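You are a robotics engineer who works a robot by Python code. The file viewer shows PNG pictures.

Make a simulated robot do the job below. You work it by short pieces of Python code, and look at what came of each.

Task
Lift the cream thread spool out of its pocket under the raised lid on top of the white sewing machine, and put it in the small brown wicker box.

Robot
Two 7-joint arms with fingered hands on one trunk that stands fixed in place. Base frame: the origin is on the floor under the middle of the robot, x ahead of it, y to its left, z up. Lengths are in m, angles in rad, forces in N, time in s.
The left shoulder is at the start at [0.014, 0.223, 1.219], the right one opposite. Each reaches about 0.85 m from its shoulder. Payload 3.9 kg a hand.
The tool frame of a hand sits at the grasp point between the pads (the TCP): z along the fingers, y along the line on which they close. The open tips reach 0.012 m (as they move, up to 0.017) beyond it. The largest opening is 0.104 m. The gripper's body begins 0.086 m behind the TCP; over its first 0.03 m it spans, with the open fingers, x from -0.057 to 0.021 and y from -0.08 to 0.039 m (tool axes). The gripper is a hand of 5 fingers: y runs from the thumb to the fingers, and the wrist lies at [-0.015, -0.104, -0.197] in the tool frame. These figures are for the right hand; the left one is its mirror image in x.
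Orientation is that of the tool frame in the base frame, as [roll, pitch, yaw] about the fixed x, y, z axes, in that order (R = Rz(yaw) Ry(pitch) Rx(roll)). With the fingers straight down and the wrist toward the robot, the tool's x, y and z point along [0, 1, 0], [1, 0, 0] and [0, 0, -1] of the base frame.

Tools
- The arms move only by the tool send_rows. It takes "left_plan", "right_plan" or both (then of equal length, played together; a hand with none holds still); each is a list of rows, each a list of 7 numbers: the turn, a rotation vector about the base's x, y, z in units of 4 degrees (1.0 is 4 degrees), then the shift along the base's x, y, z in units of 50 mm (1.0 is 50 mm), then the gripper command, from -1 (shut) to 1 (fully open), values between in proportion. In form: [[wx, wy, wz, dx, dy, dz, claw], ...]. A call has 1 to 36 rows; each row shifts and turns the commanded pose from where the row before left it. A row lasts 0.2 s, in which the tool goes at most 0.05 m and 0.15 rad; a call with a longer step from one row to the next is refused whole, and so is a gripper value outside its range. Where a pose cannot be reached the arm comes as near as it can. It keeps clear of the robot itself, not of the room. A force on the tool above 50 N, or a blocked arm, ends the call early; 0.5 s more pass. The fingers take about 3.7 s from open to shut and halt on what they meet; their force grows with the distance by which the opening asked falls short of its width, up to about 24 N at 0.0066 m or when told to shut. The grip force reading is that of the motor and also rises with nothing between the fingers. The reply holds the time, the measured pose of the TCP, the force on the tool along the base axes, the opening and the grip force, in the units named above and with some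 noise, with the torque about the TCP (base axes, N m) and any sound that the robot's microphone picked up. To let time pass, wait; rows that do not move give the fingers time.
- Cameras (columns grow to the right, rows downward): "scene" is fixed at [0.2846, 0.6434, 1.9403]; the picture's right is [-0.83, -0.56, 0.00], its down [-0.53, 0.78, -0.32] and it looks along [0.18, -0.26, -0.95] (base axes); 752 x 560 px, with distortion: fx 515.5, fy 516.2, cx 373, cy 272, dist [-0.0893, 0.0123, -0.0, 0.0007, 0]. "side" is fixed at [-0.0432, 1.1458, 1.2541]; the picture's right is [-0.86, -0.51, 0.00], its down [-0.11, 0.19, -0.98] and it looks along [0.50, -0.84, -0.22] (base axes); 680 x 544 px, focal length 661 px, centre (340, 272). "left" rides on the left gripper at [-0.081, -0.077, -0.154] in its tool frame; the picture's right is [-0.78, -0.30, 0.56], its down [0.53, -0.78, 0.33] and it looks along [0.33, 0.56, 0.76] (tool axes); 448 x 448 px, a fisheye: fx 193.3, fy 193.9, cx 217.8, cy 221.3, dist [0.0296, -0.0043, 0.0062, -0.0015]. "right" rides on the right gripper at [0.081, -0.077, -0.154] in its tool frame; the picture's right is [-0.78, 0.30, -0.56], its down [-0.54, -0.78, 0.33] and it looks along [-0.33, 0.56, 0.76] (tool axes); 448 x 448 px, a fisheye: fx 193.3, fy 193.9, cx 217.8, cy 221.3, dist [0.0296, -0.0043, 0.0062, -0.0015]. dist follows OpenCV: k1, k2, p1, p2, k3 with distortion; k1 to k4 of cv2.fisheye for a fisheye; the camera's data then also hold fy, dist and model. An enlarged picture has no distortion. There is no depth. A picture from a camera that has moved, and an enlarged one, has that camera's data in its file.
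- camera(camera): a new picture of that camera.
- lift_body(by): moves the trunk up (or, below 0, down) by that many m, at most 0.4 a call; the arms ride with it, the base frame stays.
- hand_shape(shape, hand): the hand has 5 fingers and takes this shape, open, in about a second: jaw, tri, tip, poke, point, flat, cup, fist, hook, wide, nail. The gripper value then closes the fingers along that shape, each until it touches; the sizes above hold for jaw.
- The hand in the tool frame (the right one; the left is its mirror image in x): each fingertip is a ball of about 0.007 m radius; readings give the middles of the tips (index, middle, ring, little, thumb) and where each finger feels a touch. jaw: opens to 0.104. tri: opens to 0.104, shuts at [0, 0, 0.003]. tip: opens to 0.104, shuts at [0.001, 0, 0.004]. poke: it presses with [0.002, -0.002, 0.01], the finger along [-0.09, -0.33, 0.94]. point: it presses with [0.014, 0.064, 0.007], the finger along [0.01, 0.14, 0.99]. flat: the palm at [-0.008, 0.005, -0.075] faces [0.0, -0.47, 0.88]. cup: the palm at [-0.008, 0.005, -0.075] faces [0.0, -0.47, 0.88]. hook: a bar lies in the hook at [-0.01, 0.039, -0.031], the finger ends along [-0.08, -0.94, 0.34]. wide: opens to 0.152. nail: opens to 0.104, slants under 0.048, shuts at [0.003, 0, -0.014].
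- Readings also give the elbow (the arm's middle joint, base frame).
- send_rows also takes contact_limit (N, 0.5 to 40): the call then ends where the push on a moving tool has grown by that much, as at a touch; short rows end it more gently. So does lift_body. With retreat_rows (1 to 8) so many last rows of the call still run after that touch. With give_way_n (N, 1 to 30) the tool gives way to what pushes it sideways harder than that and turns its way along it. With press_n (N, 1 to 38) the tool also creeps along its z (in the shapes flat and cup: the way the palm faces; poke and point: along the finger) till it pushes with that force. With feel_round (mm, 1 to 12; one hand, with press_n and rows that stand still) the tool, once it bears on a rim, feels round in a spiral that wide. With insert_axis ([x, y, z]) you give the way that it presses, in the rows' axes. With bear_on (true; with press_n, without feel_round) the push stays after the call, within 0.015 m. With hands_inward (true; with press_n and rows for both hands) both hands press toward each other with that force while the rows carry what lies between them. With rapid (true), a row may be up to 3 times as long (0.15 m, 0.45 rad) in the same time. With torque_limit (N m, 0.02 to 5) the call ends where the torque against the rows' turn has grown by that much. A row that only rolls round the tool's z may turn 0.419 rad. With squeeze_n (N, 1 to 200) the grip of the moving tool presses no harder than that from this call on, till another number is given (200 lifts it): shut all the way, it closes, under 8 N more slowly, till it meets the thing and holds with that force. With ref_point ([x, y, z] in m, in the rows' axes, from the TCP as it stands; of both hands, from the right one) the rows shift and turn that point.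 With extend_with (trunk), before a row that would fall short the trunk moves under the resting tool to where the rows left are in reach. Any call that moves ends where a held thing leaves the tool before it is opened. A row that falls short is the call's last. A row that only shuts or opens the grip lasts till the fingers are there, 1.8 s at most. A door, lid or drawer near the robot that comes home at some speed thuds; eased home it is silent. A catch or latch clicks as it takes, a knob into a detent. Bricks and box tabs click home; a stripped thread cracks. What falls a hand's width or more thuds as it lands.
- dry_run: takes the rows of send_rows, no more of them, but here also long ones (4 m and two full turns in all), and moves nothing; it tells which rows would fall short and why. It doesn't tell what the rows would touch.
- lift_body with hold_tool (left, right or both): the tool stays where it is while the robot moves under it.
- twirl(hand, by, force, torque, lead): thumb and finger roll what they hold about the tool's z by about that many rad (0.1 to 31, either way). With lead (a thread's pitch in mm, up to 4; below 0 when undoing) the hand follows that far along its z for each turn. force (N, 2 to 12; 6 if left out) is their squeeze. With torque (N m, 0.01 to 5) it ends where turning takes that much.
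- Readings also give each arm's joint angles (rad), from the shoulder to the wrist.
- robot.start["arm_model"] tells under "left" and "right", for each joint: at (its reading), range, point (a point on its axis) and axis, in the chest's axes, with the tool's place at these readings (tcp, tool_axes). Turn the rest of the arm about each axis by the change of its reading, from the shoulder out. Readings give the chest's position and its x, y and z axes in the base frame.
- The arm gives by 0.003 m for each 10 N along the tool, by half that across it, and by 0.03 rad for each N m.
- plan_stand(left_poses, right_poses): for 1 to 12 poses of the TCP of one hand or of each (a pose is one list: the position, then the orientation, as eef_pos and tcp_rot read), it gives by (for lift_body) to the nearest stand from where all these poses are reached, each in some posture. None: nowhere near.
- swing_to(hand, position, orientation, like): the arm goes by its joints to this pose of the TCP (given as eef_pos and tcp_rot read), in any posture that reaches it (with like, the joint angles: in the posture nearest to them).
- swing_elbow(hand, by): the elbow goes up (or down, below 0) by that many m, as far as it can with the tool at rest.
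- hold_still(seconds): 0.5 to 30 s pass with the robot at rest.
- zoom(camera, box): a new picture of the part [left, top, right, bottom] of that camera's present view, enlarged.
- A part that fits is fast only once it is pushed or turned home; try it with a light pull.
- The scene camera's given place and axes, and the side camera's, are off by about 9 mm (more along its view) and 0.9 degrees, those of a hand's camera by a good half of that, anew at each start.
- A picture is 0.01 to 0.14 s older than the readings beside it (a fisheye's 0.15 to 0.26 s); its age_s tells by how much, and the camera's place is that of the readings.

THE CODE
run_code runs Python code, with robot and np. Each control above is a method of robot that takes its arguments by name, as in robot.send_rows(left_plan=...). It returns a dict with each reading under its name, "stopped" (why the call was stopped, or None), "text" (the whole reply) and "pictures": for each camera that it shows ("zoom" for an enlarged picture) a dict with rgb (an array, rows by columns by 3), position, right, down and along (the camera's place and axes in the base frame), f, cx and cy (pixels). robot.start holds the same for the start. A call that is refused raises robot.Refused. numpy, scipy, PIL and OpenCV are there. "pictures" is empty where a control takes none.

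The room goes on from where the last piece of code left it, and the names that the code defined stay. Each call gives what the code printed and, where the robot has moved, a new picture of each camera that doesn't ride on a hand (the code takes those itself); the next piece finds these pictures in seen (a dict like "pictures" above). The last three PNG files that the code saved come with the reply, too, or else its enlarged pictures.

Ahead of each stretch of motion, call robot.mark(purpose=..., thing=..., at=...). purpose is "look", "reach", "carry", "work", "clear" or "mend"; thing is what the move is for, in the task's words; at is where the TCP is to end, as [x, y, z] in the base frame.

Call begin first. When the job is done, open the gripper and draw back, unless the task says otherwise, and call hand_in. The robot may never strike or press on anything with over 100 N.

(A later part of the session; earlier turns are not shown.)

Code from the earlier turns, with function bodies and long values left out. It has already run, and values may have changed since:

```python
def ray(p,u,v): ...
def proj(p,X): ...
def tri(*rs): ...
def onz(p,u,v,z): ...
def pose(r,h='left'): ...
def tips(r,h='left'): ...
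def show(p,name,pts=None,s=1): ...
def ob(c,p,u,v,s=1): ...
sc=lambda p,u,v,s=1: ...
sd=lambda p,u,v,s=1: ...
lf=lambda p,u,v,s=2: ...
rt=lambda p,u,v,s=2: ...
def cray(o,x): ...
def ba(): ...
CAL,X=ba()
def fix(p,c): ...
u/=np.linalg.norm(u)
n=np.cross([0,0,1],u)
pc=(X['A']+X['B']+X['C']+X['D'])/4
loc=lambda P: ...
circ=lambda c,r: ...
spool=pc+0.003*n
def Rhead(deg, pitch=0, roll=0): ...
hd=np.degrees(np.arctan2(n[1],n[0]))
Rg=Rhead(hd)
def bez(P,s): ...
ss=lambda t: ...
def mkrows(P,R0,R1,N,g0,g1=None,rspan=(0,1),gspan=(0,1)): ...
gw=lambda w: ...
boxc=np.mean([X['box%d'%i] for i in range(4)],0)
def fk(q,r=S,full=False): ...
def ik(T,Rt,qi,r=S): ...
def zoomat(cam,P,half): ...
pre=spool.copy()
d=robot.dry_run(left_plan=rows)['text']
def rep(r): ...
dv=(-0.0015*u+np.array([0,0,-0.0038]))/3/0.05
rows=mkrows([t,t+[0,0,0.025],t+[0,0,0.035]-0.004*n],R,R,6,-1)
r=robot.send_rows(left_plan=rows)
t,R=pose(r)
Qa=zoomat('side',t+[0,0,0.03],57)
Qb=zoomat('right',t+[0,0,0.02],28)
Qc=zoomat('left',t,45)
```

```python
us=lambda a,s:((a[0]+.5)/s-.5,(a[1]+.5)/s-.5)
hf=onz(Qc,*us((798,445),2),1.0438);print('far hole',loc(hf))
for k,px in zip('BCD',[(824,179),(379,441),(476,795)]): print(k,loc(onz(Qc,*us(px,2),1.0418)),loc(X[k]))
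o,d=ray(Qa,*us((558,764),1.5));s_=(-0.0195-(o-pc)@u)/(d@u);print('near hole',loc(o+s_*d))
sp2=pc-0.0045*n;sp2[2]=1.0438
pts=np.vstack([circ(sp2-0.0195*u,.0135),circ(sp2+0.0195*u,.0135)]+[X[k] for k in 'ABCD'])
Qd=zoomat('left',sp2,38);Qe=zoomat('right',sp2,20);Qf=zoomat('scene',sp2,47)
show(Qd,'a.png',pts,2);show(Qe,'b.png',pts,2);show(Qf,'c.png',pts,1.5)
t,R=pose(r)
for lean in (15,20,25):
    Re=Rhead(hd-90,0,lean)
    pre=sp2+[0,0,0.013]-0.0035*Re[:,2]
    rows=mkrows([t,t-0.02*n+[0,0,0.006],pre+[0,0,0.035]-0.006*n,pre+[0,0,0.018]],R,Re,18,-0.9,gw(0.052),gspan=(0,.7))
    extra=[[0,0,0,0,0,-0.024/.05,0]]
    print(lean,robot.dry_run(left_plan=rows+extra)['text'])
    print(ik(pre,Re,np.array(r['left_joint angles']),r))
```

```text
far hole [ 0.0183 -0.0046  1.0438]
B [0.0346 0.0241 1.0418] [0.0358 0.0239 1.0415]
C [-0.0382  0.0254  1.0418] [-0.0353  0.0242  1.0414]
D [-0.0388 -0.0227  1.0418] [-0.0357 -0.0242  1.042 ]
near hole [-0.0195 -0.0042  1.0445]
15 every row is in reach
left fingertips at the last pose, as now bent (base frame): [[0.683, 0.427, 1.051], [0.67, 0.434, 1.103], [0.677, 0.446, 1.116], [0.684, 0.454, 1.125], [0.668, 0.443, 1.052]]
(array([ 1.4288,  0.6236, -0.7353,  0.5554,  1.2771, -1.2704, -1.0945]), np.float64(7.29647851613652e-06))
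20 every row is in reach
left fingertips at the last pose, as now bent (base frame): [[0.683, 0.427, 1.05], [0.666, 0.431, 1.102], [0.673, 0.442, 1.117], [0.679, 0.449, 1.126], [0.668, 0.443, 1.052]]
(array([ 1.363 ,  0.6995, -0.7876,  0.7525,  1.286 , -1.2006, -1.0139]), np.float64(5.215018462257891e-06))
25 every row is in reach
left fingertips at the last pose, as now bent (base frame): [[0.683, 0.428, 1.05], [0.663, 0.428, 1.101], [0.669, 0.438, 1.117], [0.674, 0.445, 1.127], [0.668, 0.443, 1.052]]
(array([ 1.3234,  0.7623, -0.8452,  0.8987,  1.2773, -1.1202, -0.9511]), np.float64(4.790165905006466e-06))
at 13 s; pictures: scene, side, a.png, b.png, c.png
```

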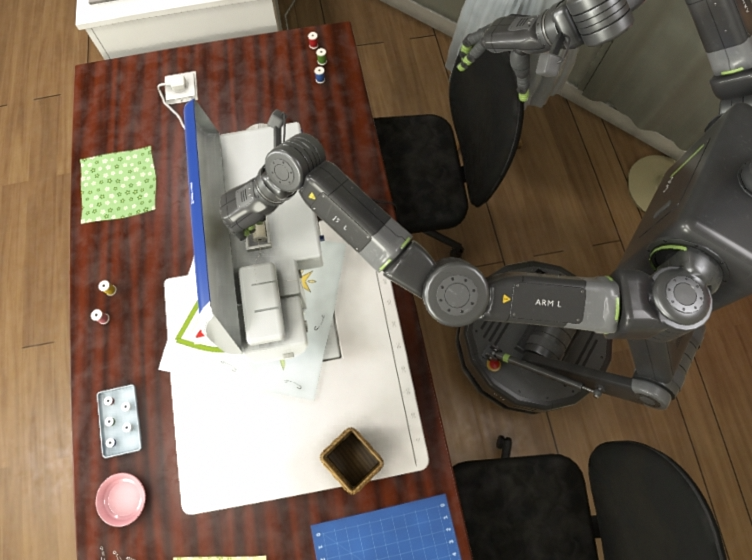

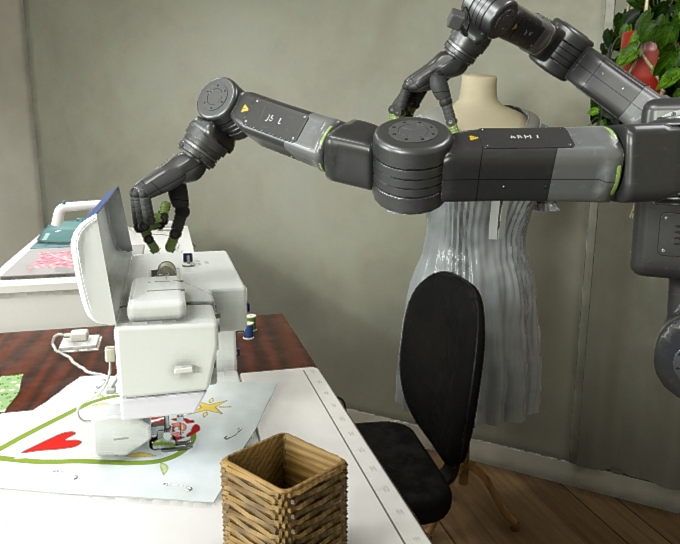

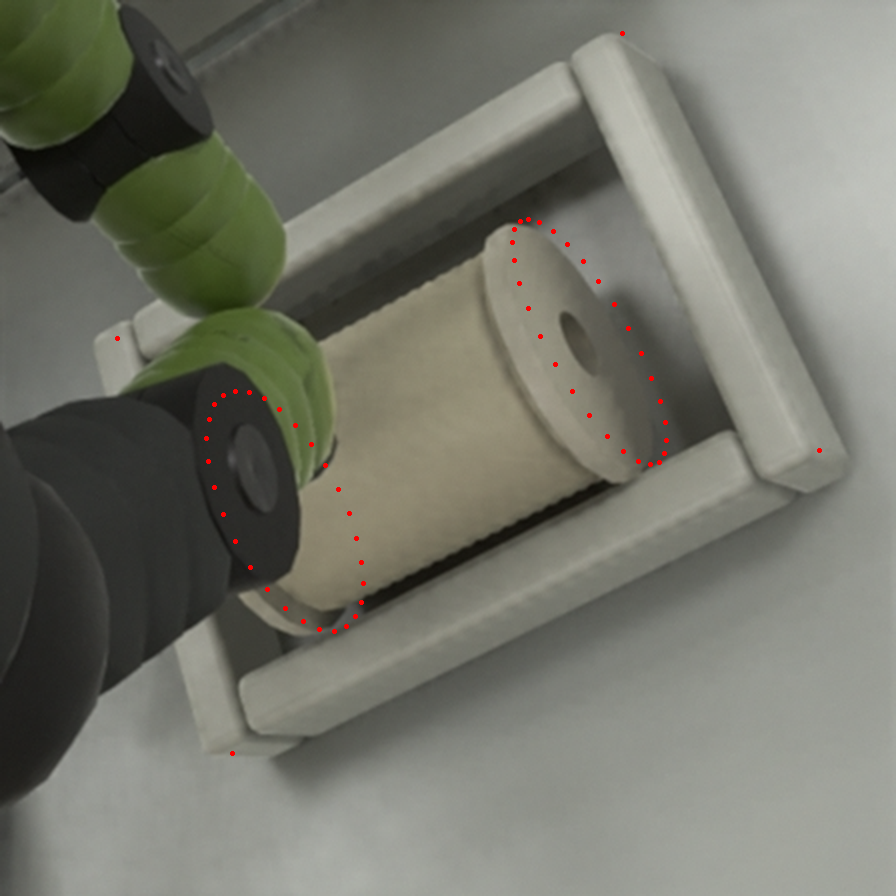

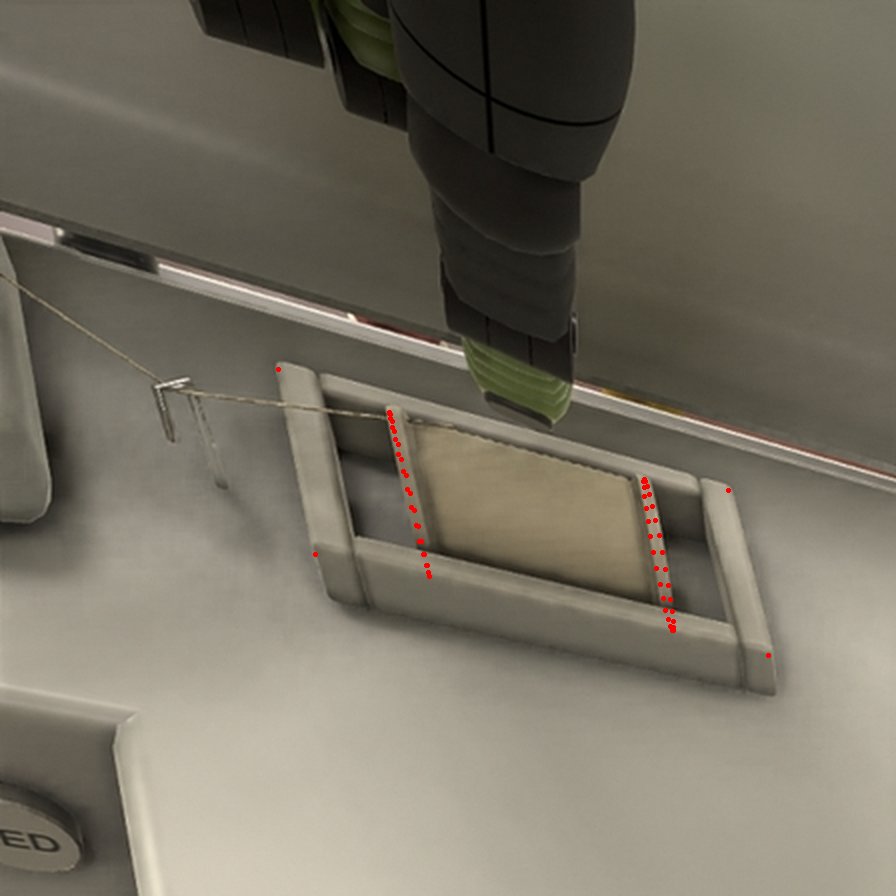

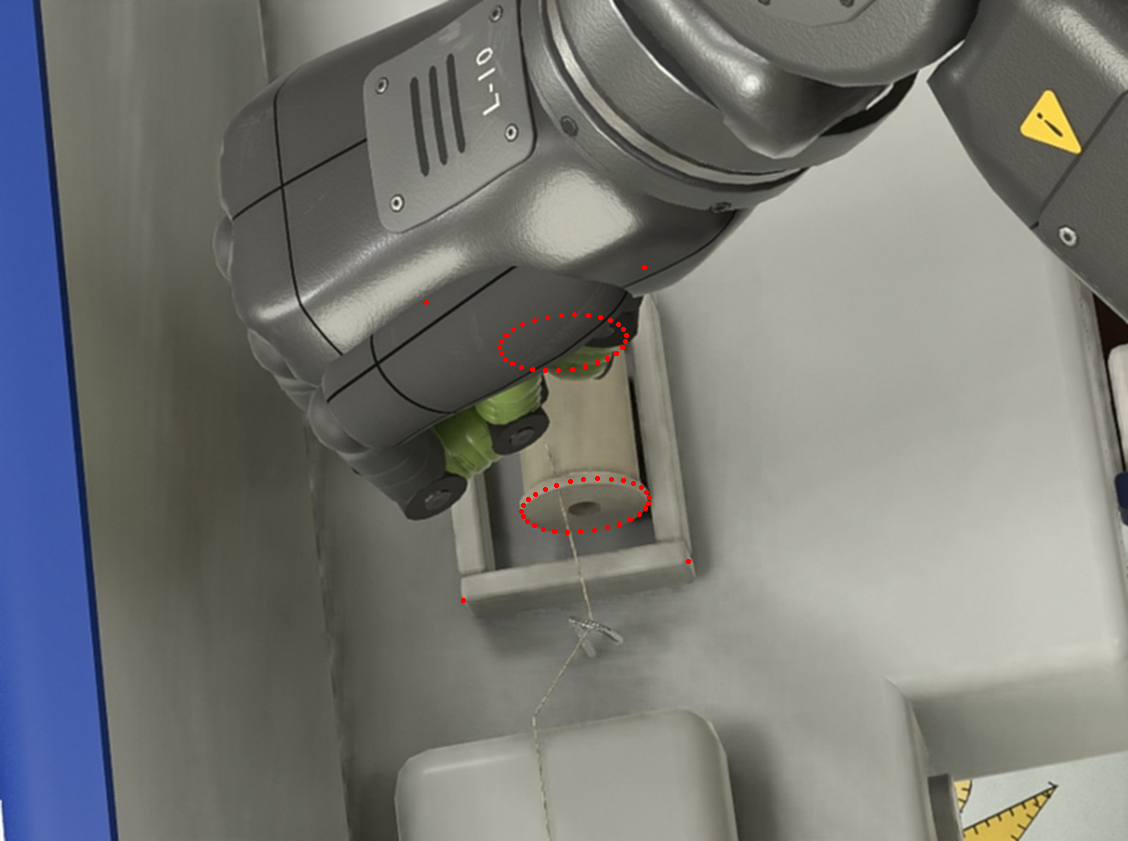

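```python
Re=Rhead(hd-90,0,20)
tipz=lambda z:np.array([sp2[0],sp2[1],z])-0.0033*Re[:,2]+0.0005*u
robot.mark(purpose='mend',thing='cream thread spool',at=[float(v) for v in tipz(1.051)])
t,R=pose(r)
rows=mkrows([t,t-0.016*n+[0,0,0.004],tipz(1.085)-0.004*n,tipz(1.070)],R,Re,18,-0.9,gw(0.052),gspan=(0,.7))
dz=mkrows([tipz(1.070),tipz(1.056)],Re,Re,5,gw(0.052))
rows=rows+[[0,0,0,0,0,0,gw(0.052)] for _ in range(3)]
for i,d_ in enumerate(dz): rows[-5+i][5]+=d_[5]
d=robot.dry_run(left_plan=rows)['text'];print(d)
if d.startswith('every row'):
    r=robot.send_rows(left_plan=rows)
    rep(r);print([loc(p) for p in tips(r)[[0,4]]])
    t,R=pose(r)
    Qa=zoomat('side',t+[0,0,0.03],57);Qb=zoomat('right',t,20);Qc=zoomat('left',t,50)
    show(Qa,'a.png',tips(r),1.5);show(Qb,'b.png',tips(r),2);show(Qc,'c.png',np.vstack([tips(r),pts]),2)
```

```text
every row is in reach
left fingertips at the last pose, as now bent (base frame): [[0.683, 0.427, 1.055], [0.667, 0.43, 1.107], [0.674, 0.442, 1.122], [0.679, 0.449, 1.131], [0.668, 0.443, 1.057]]
None
time: 17.2
left_eef_pos: [0.6761, 0.4368, 1.0605]
left_tcp_rot: [3.141, -0.35, 0.794]
left_contact_force: [-0.1, -0.4, -0.1]
left_torque: [0.02, -0.04, 0.01]
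left_width: 0.0509
left_grasp_force: 0.1
left_shape: tip
left_fingertips: [[-0.001, 0.0334, 0.0042], [0.0071, -0.0044, -0.0463], [0.0252, -0.0072, -0.0558], [0.0371, -0.008, -0.063], [-0.0001, -0.0343, 0.0029]]
left_joint angles: [1.414, 0.724, -0.942, 0.752, 1.396, -1.154, -0.997]
left_elbow: [0.2666, 0.4296, 1.1891]
left joints allow a turn about the tool's z of: [0.175, -2.443]
[array([ 0.032 , -0.0024,  1.0562]), array([-0.0357, -0.002 ,  1.0577])]
at 17 s; pictures: scene, side, a.png, b.png, c.png
```

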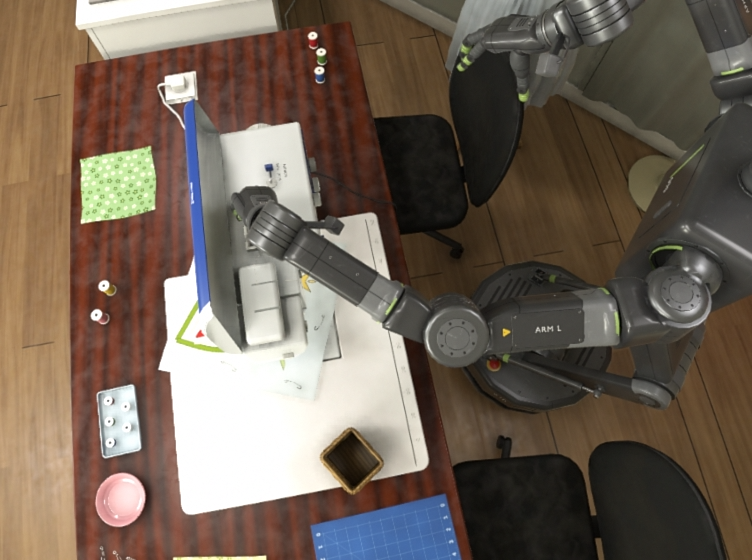

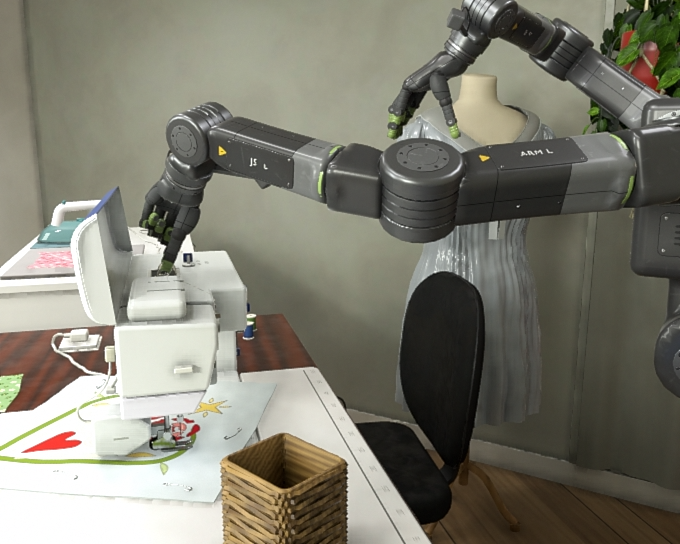

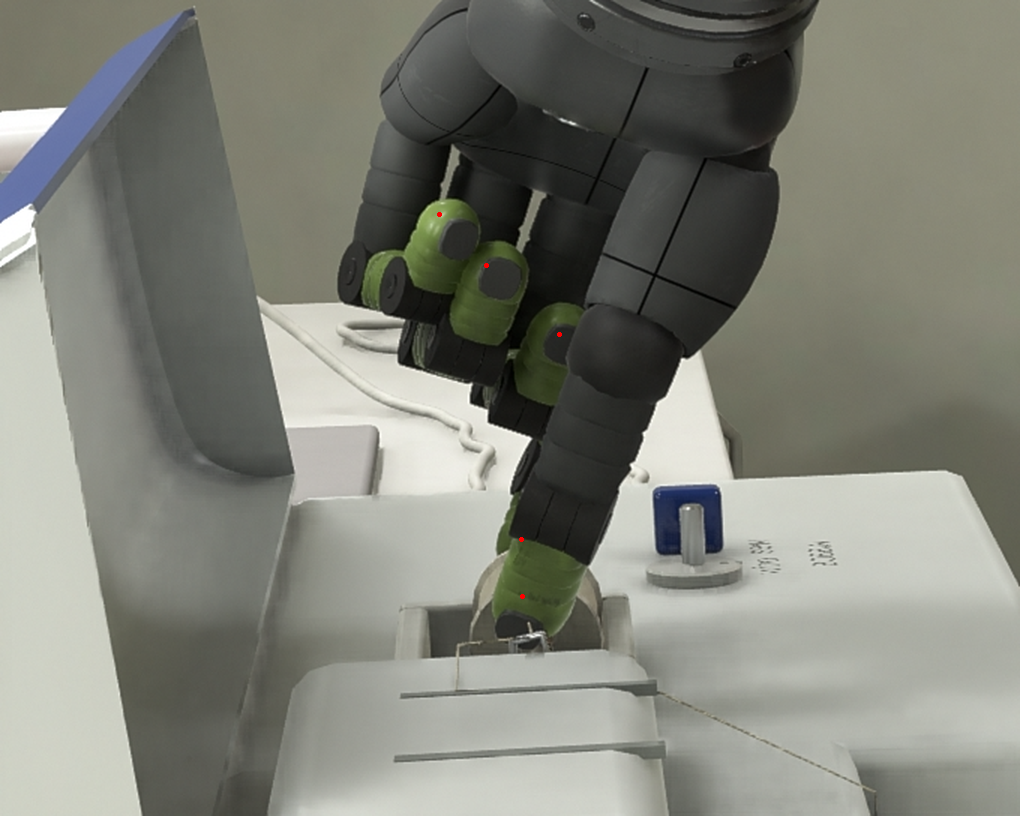

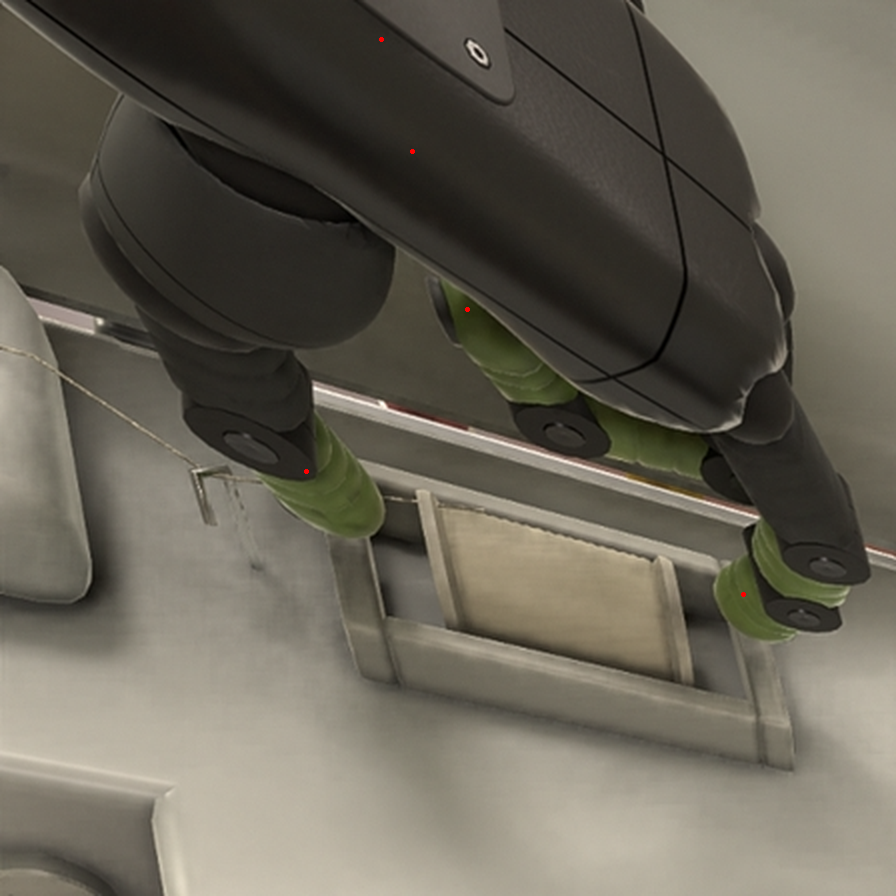

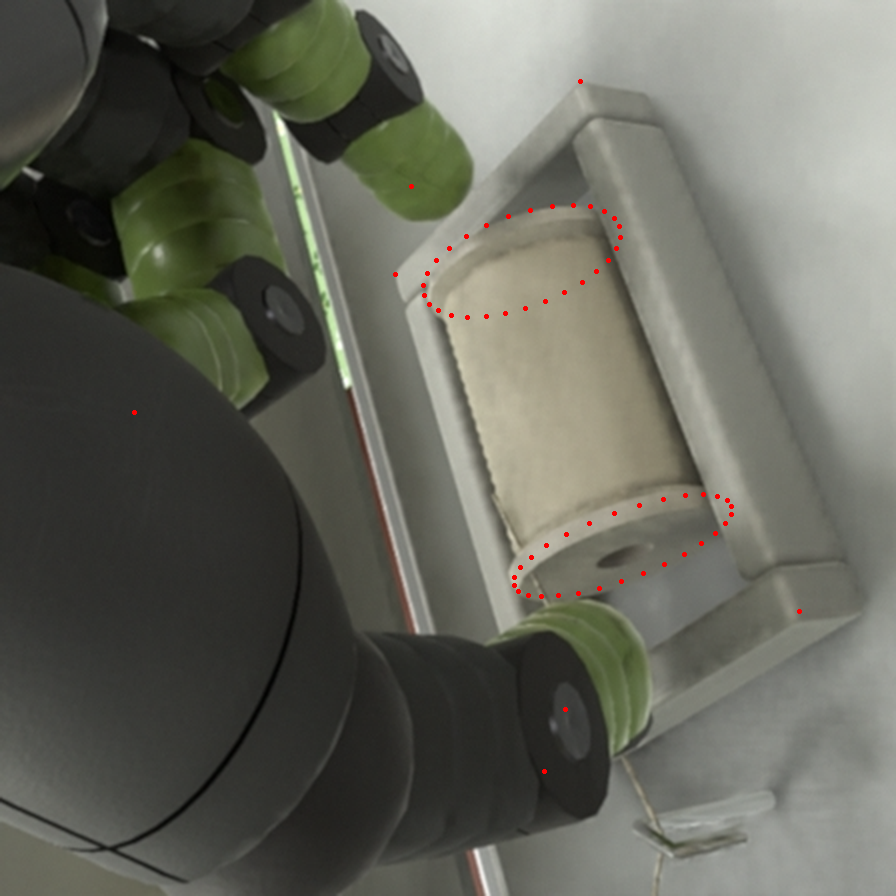

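```python
dv=(0.0005*u-0.001*n+np.array([0,0,-0.006]))/3/0.05; dw=-n*1.2/4/3
r=robot.send_rows(left_plan=[[*map(float,dw),*map(float,dv),gw(0.046)]]*3,contact_limit=8.0)
rep(r);print([loc(p) for p in tips(r)[[0,4]]])
if max(p[2] for p in tips(r)[[0,4]])<1.0532:
    r=robot.send_rows(left_plan=[[0,0,0,0,0,0,-1]]*2,squeeze_n=6)
    rep(r);print([loc(p) for p in tips(r)[[0,4]]])
t,R=pose(r)
Qa=zoomat('side',t+[0,0,0.03],57);Qb=zoomat('right',t,20);Qc=zoomat('left',t,50)
show(Qa,'a.png',tips(r),1.5);show(Qb,'b.png',tips(r),2);show(Qc,'c.png',np.vstack([tips(r),pts]),2)
```

```text
None
time: 18.3
left_eef_pos: [0.6759, 0.4313, 1.0562]
left_tcp_rot: [3.122, -0.345, 0.799]
left_contact_force: [-0.4, -0.3, 4.1]
left_torque: [0.11, 0.11, -0.01]
left_width: 0.0466
left_grasp_force: 0.1
left_shape: tip
left_fingertips: [[0.0003, 0.0302, 0.0041], [0.0087, -0.0041, -0.0472], [0.0252, -0.0072, -0.0558], [0.0371, -0.008, -0.063], [0.0009, -0.0314, 0.0026]]
left_touch: [-, -, -, -, [-0.0011, -0.0337, 0.0119]]
left_joint angles: [1.395, 0.735, -0.93, 0.773, 1.407, -1.14, -0.991]
left_elbow: [0.2657, 0.4311, 1.1816]
left joints allow a turn about the tool's z of: [0.175, -2.618]
[array([ 0.0325, -0.0053,  1.053 ]), array([-0.0291, -0.0052,  1.0535])]
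at 18 s; pictures: scene, side, a.png, b.png, c.png
```

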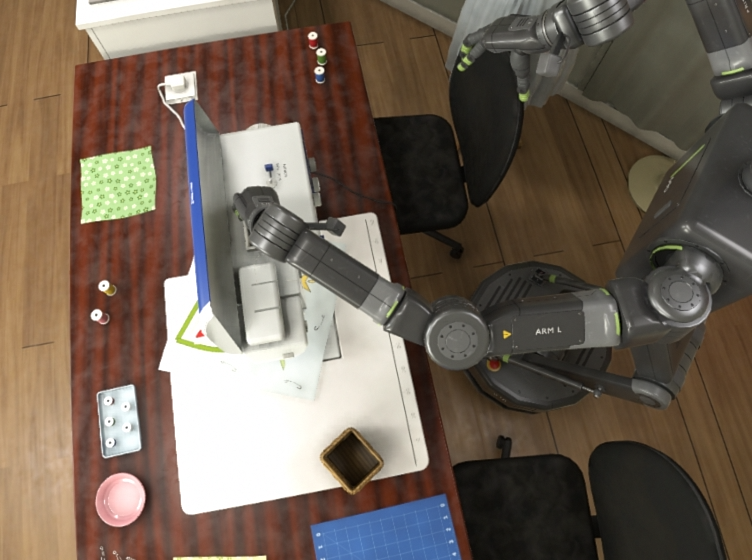

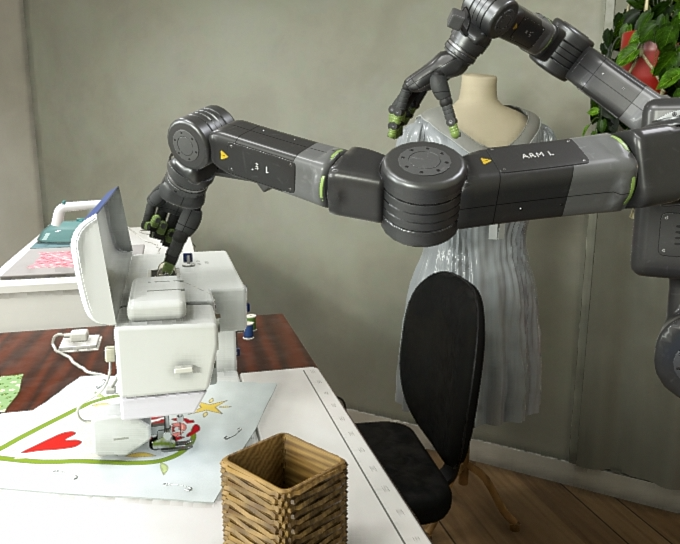

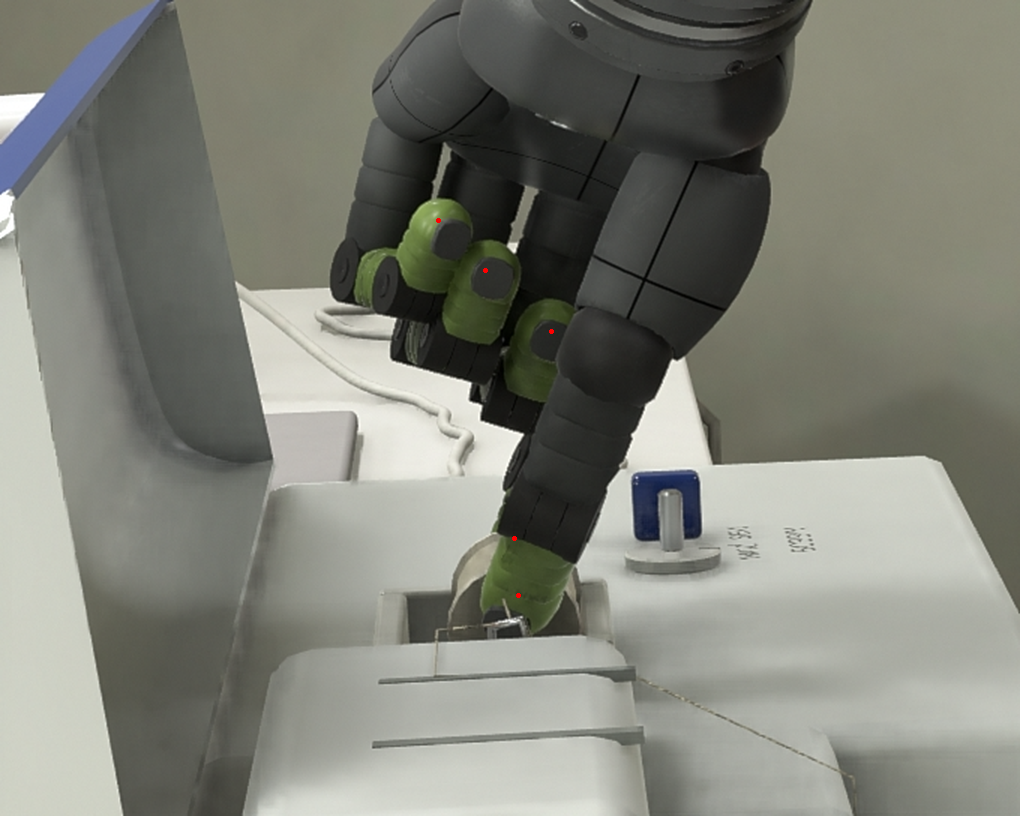

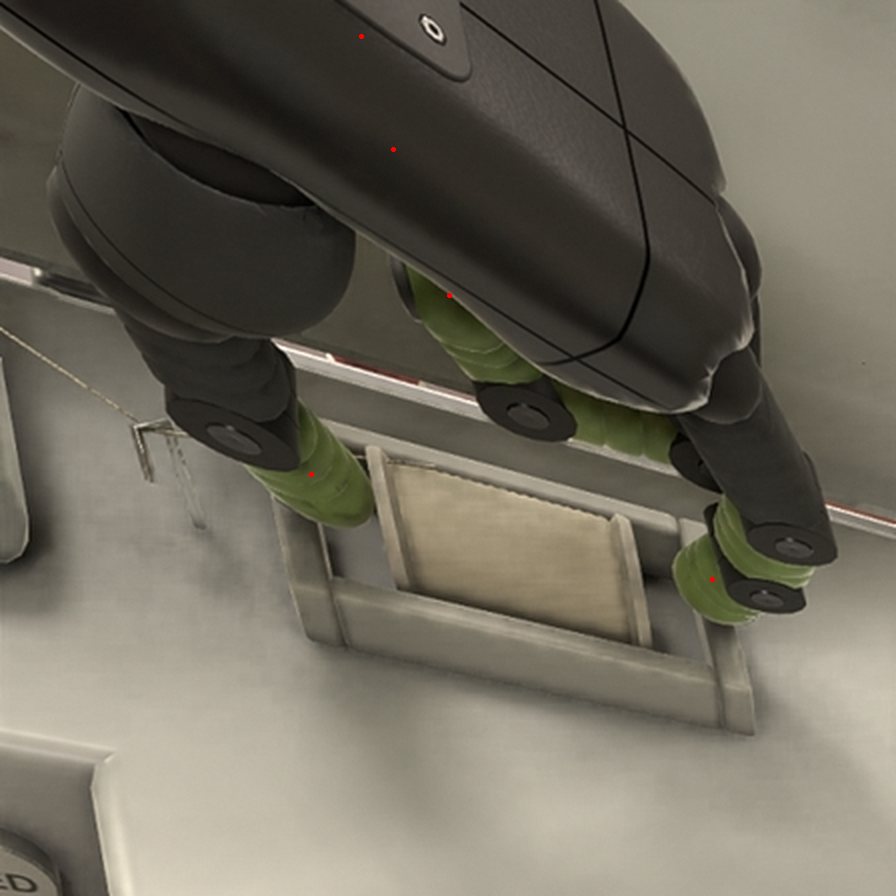

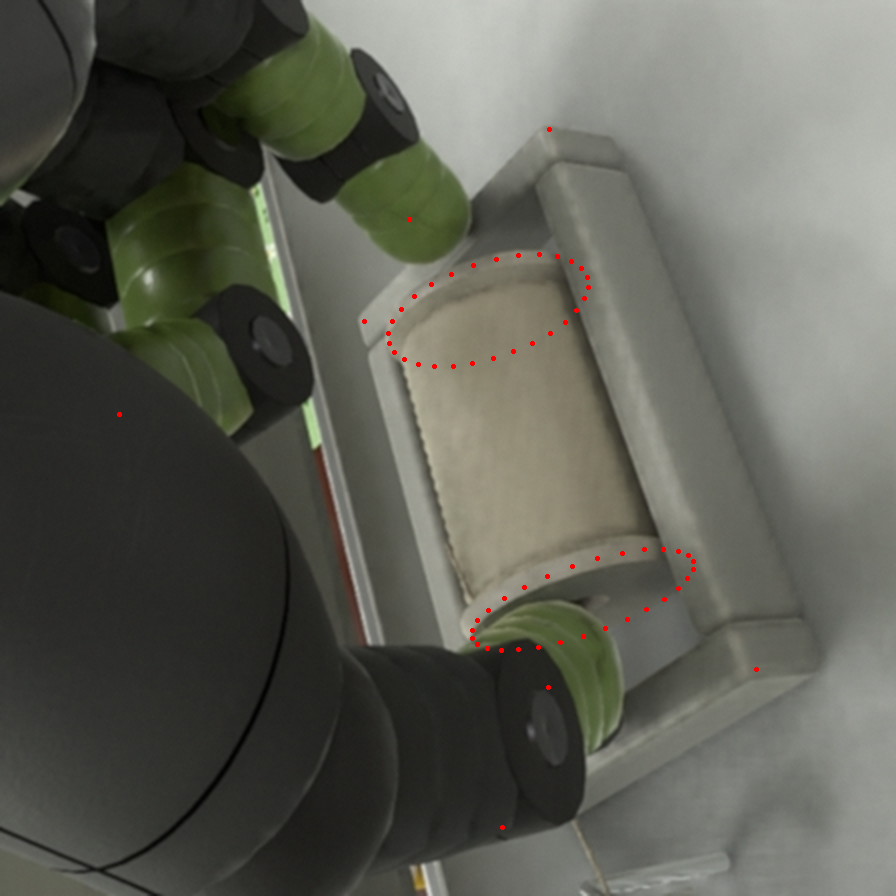

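```python
r=robot.send_rows(left_plan=[[0,0,0,0,0,0,-1]]*2,squeeze_n=6)
rep(r);print([loc(p) for p in tips(r)[[0,4]]])
t,R=pose(r)
Qa=zoomat('side',t+[0,0,0.03],57);Qb=zoomat('right',t,20);Qc=zoomat('left',t,50)
show(Qa,'a.png',tips(r),1.5);show(Qb,'b.png',tips(r),2);show(Qc,'c.png',np.vstack([tips(r),pts]),2)
```

```text
None
time: 19.9
left_eef_pos: [0.6762, 0.4311, 1.0558]
left_tcp_rot: [3.117, -0.344, 0.8]
left_contact_force: [0.0, -0.5, 2.7]
left_mean force: [0.11, -0.2, 3.17]
left_torque: [-0.08, -0.06, 0.0]
left_width: 0.0339
left_grasp_force: 6.1
left_shape: tip
left_fingertips: [[0.0008, 0.0264, 0.0043], [0.0092, -0.0045, -0.0545], [0.0247, -0.0065, -0.0625], [0.036, -0.0079, -0.0667], [-0.0004, -0.0245, 0.0037]]
left_touch: [[-0.0012, 0.0231, 0.0073], -, -, -, [-0.0002, -0.0189, 0.0024]]
left_joint angles: [1.391, 0.737, -0.927, 0.775, 1.41, -1.136, -0.991]
left_elbow: [0.263, 0.4303, 1.1839]
left joints allow a turn about the tool's z of: [0.175, -2.618]
[array([ 0.0291, -0.0047,  1.0526]), array([-0.0218, -0.006 ,  1.0516])]
at 20 s; pictures: scene, side, a.png, b.png, c.png
```

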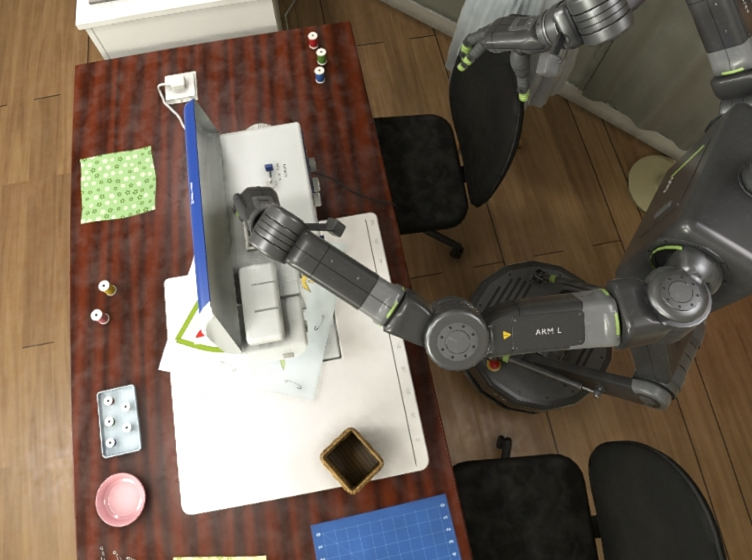

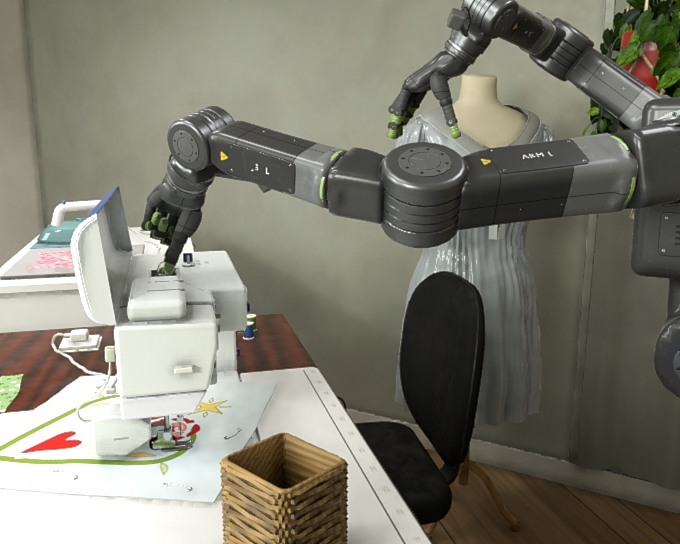

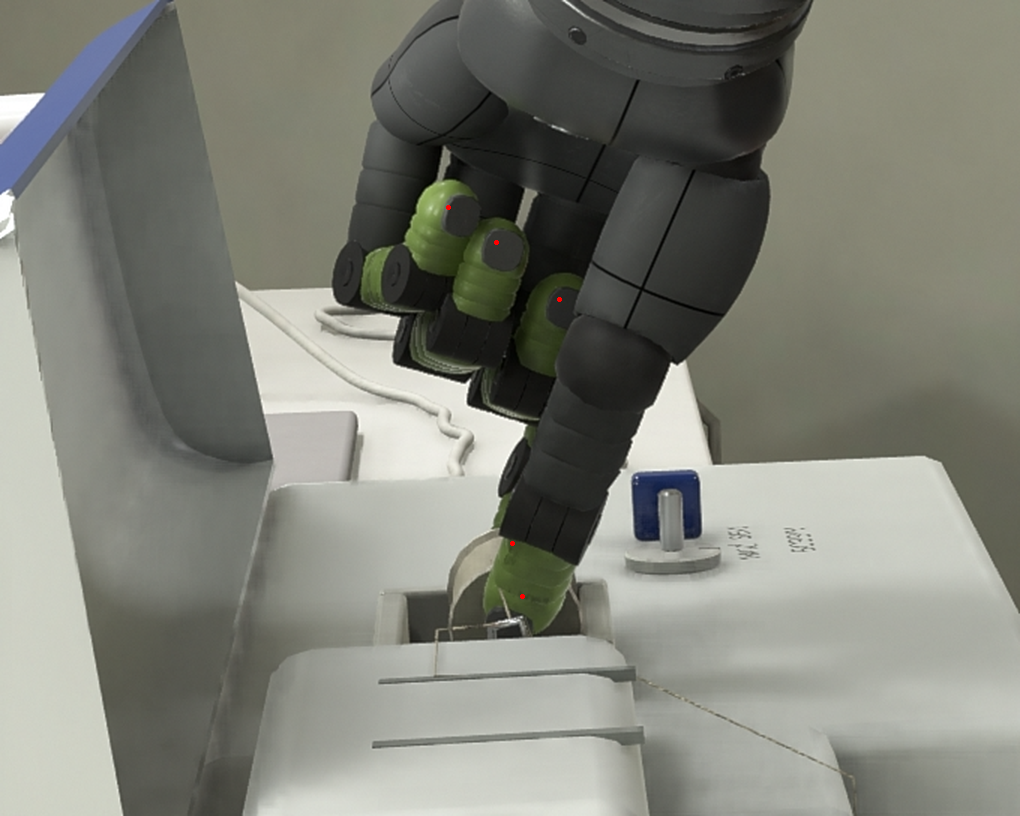

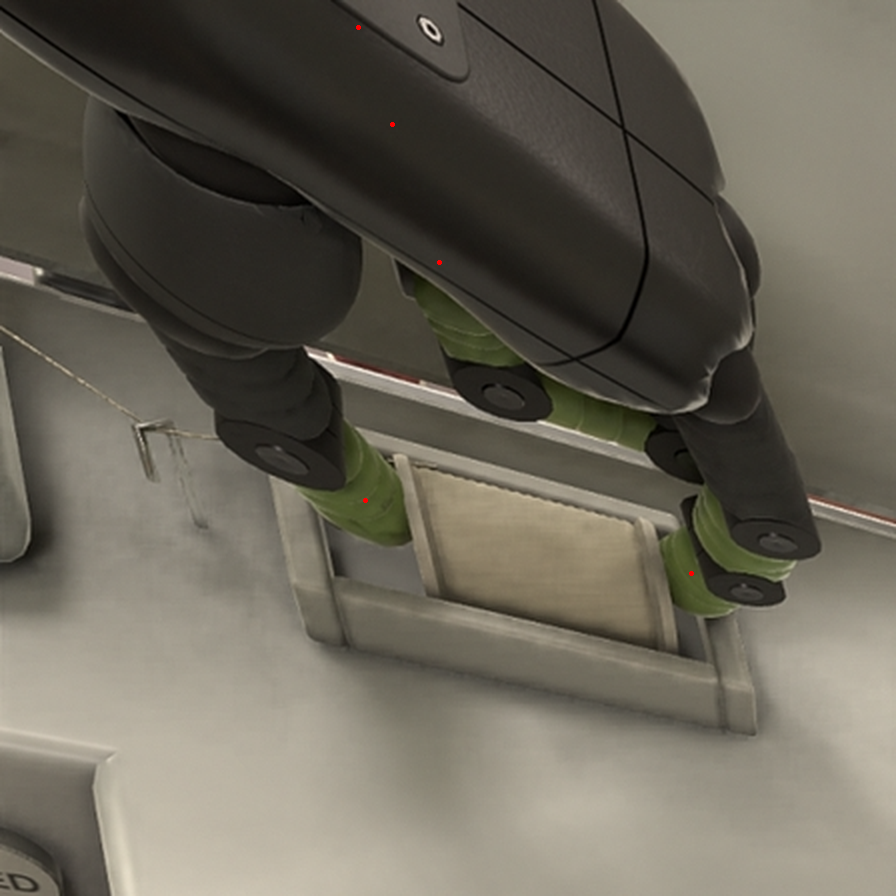

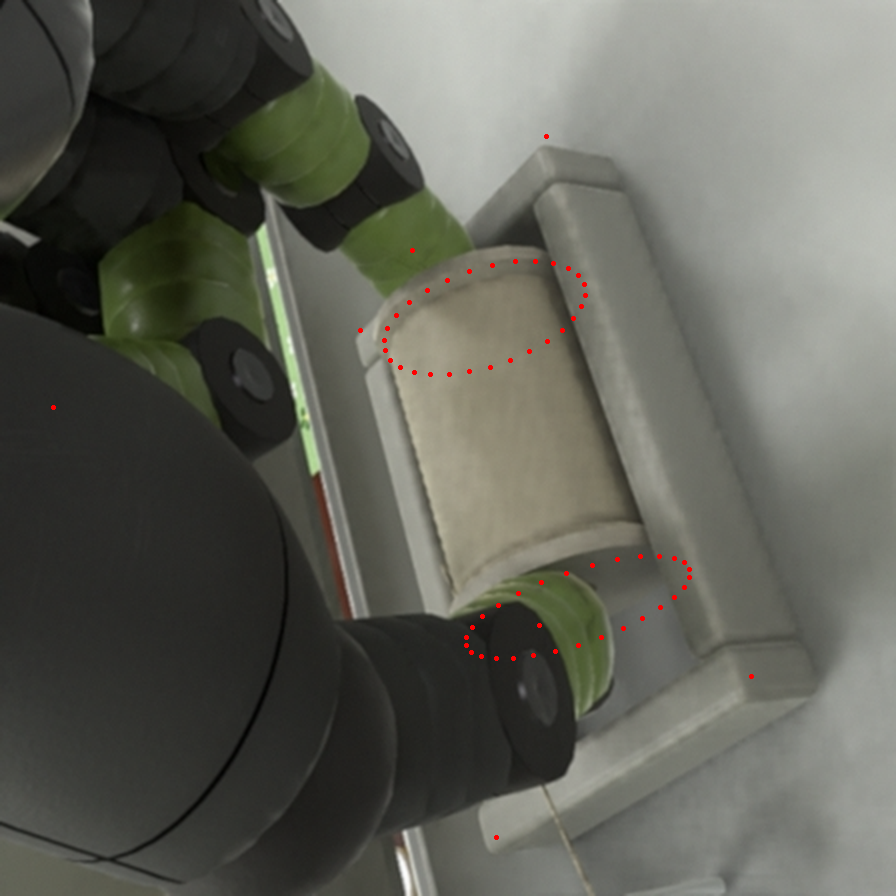

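```python
robot.mark(purpose='carry',thing='cream thread spool',at=[float(boxc[0]),float(boxc[1]),0.935])
t,R=pose(r)
rows=mkrows([t,t+[0,0,0.02]+0.002*n,t+[0,0,0.035]],R,R,7,-1)
r=robot.send_rows(left_plan=rows)
rep(r)
t,R=pose(r)
Qa=zoomat('side',t+[0,0,0.02],57);Qb=zoomat('right',t,25);Qc=zoomat('left',t,50)
show(Qa,'a.png',tips(r),1.5);show(Qb,'b.png',tips(r),2);show(Qc,'c.png',tips(r),2)
```

```text
None
time: 21.7
left_eef_pos: [0.6748, 0.4334, 1.0879]
left_tcp_rot: [3.118, -0.344, 0.801]
left_contact_force: [-0.7, 0.2, 0.1]
left_torque: [0.0, 0.01, -0.01]
left_width: 0.0376
left_grasp_force: 3.0
left_shape: tip
left_fingertips: [[-0.0012, 0.0262, 0.0042], [0.0085, -0.003, -0.0537], [0.0245, -0.0062, -0.0619], [0.0357, -0.0068, -0.0668], [0.0009, -0.0261, 0.0026]]
left_touch: [[-0.0003, 0.0208, 0.0034], -, -, -, [0.0012, -0.0191, 0.003]]
left_joint angles: [1.457, 0.723, -0.923, 0.749, 1.393, -1.197, -0.986]
left_elbow: [0.2703, 0.4283, 1.2]
left joints allow a turn about the tool's z of: [0.175, -2.618]
at 22 s; pictures: scene, side, a.png, b.png, c.png
```

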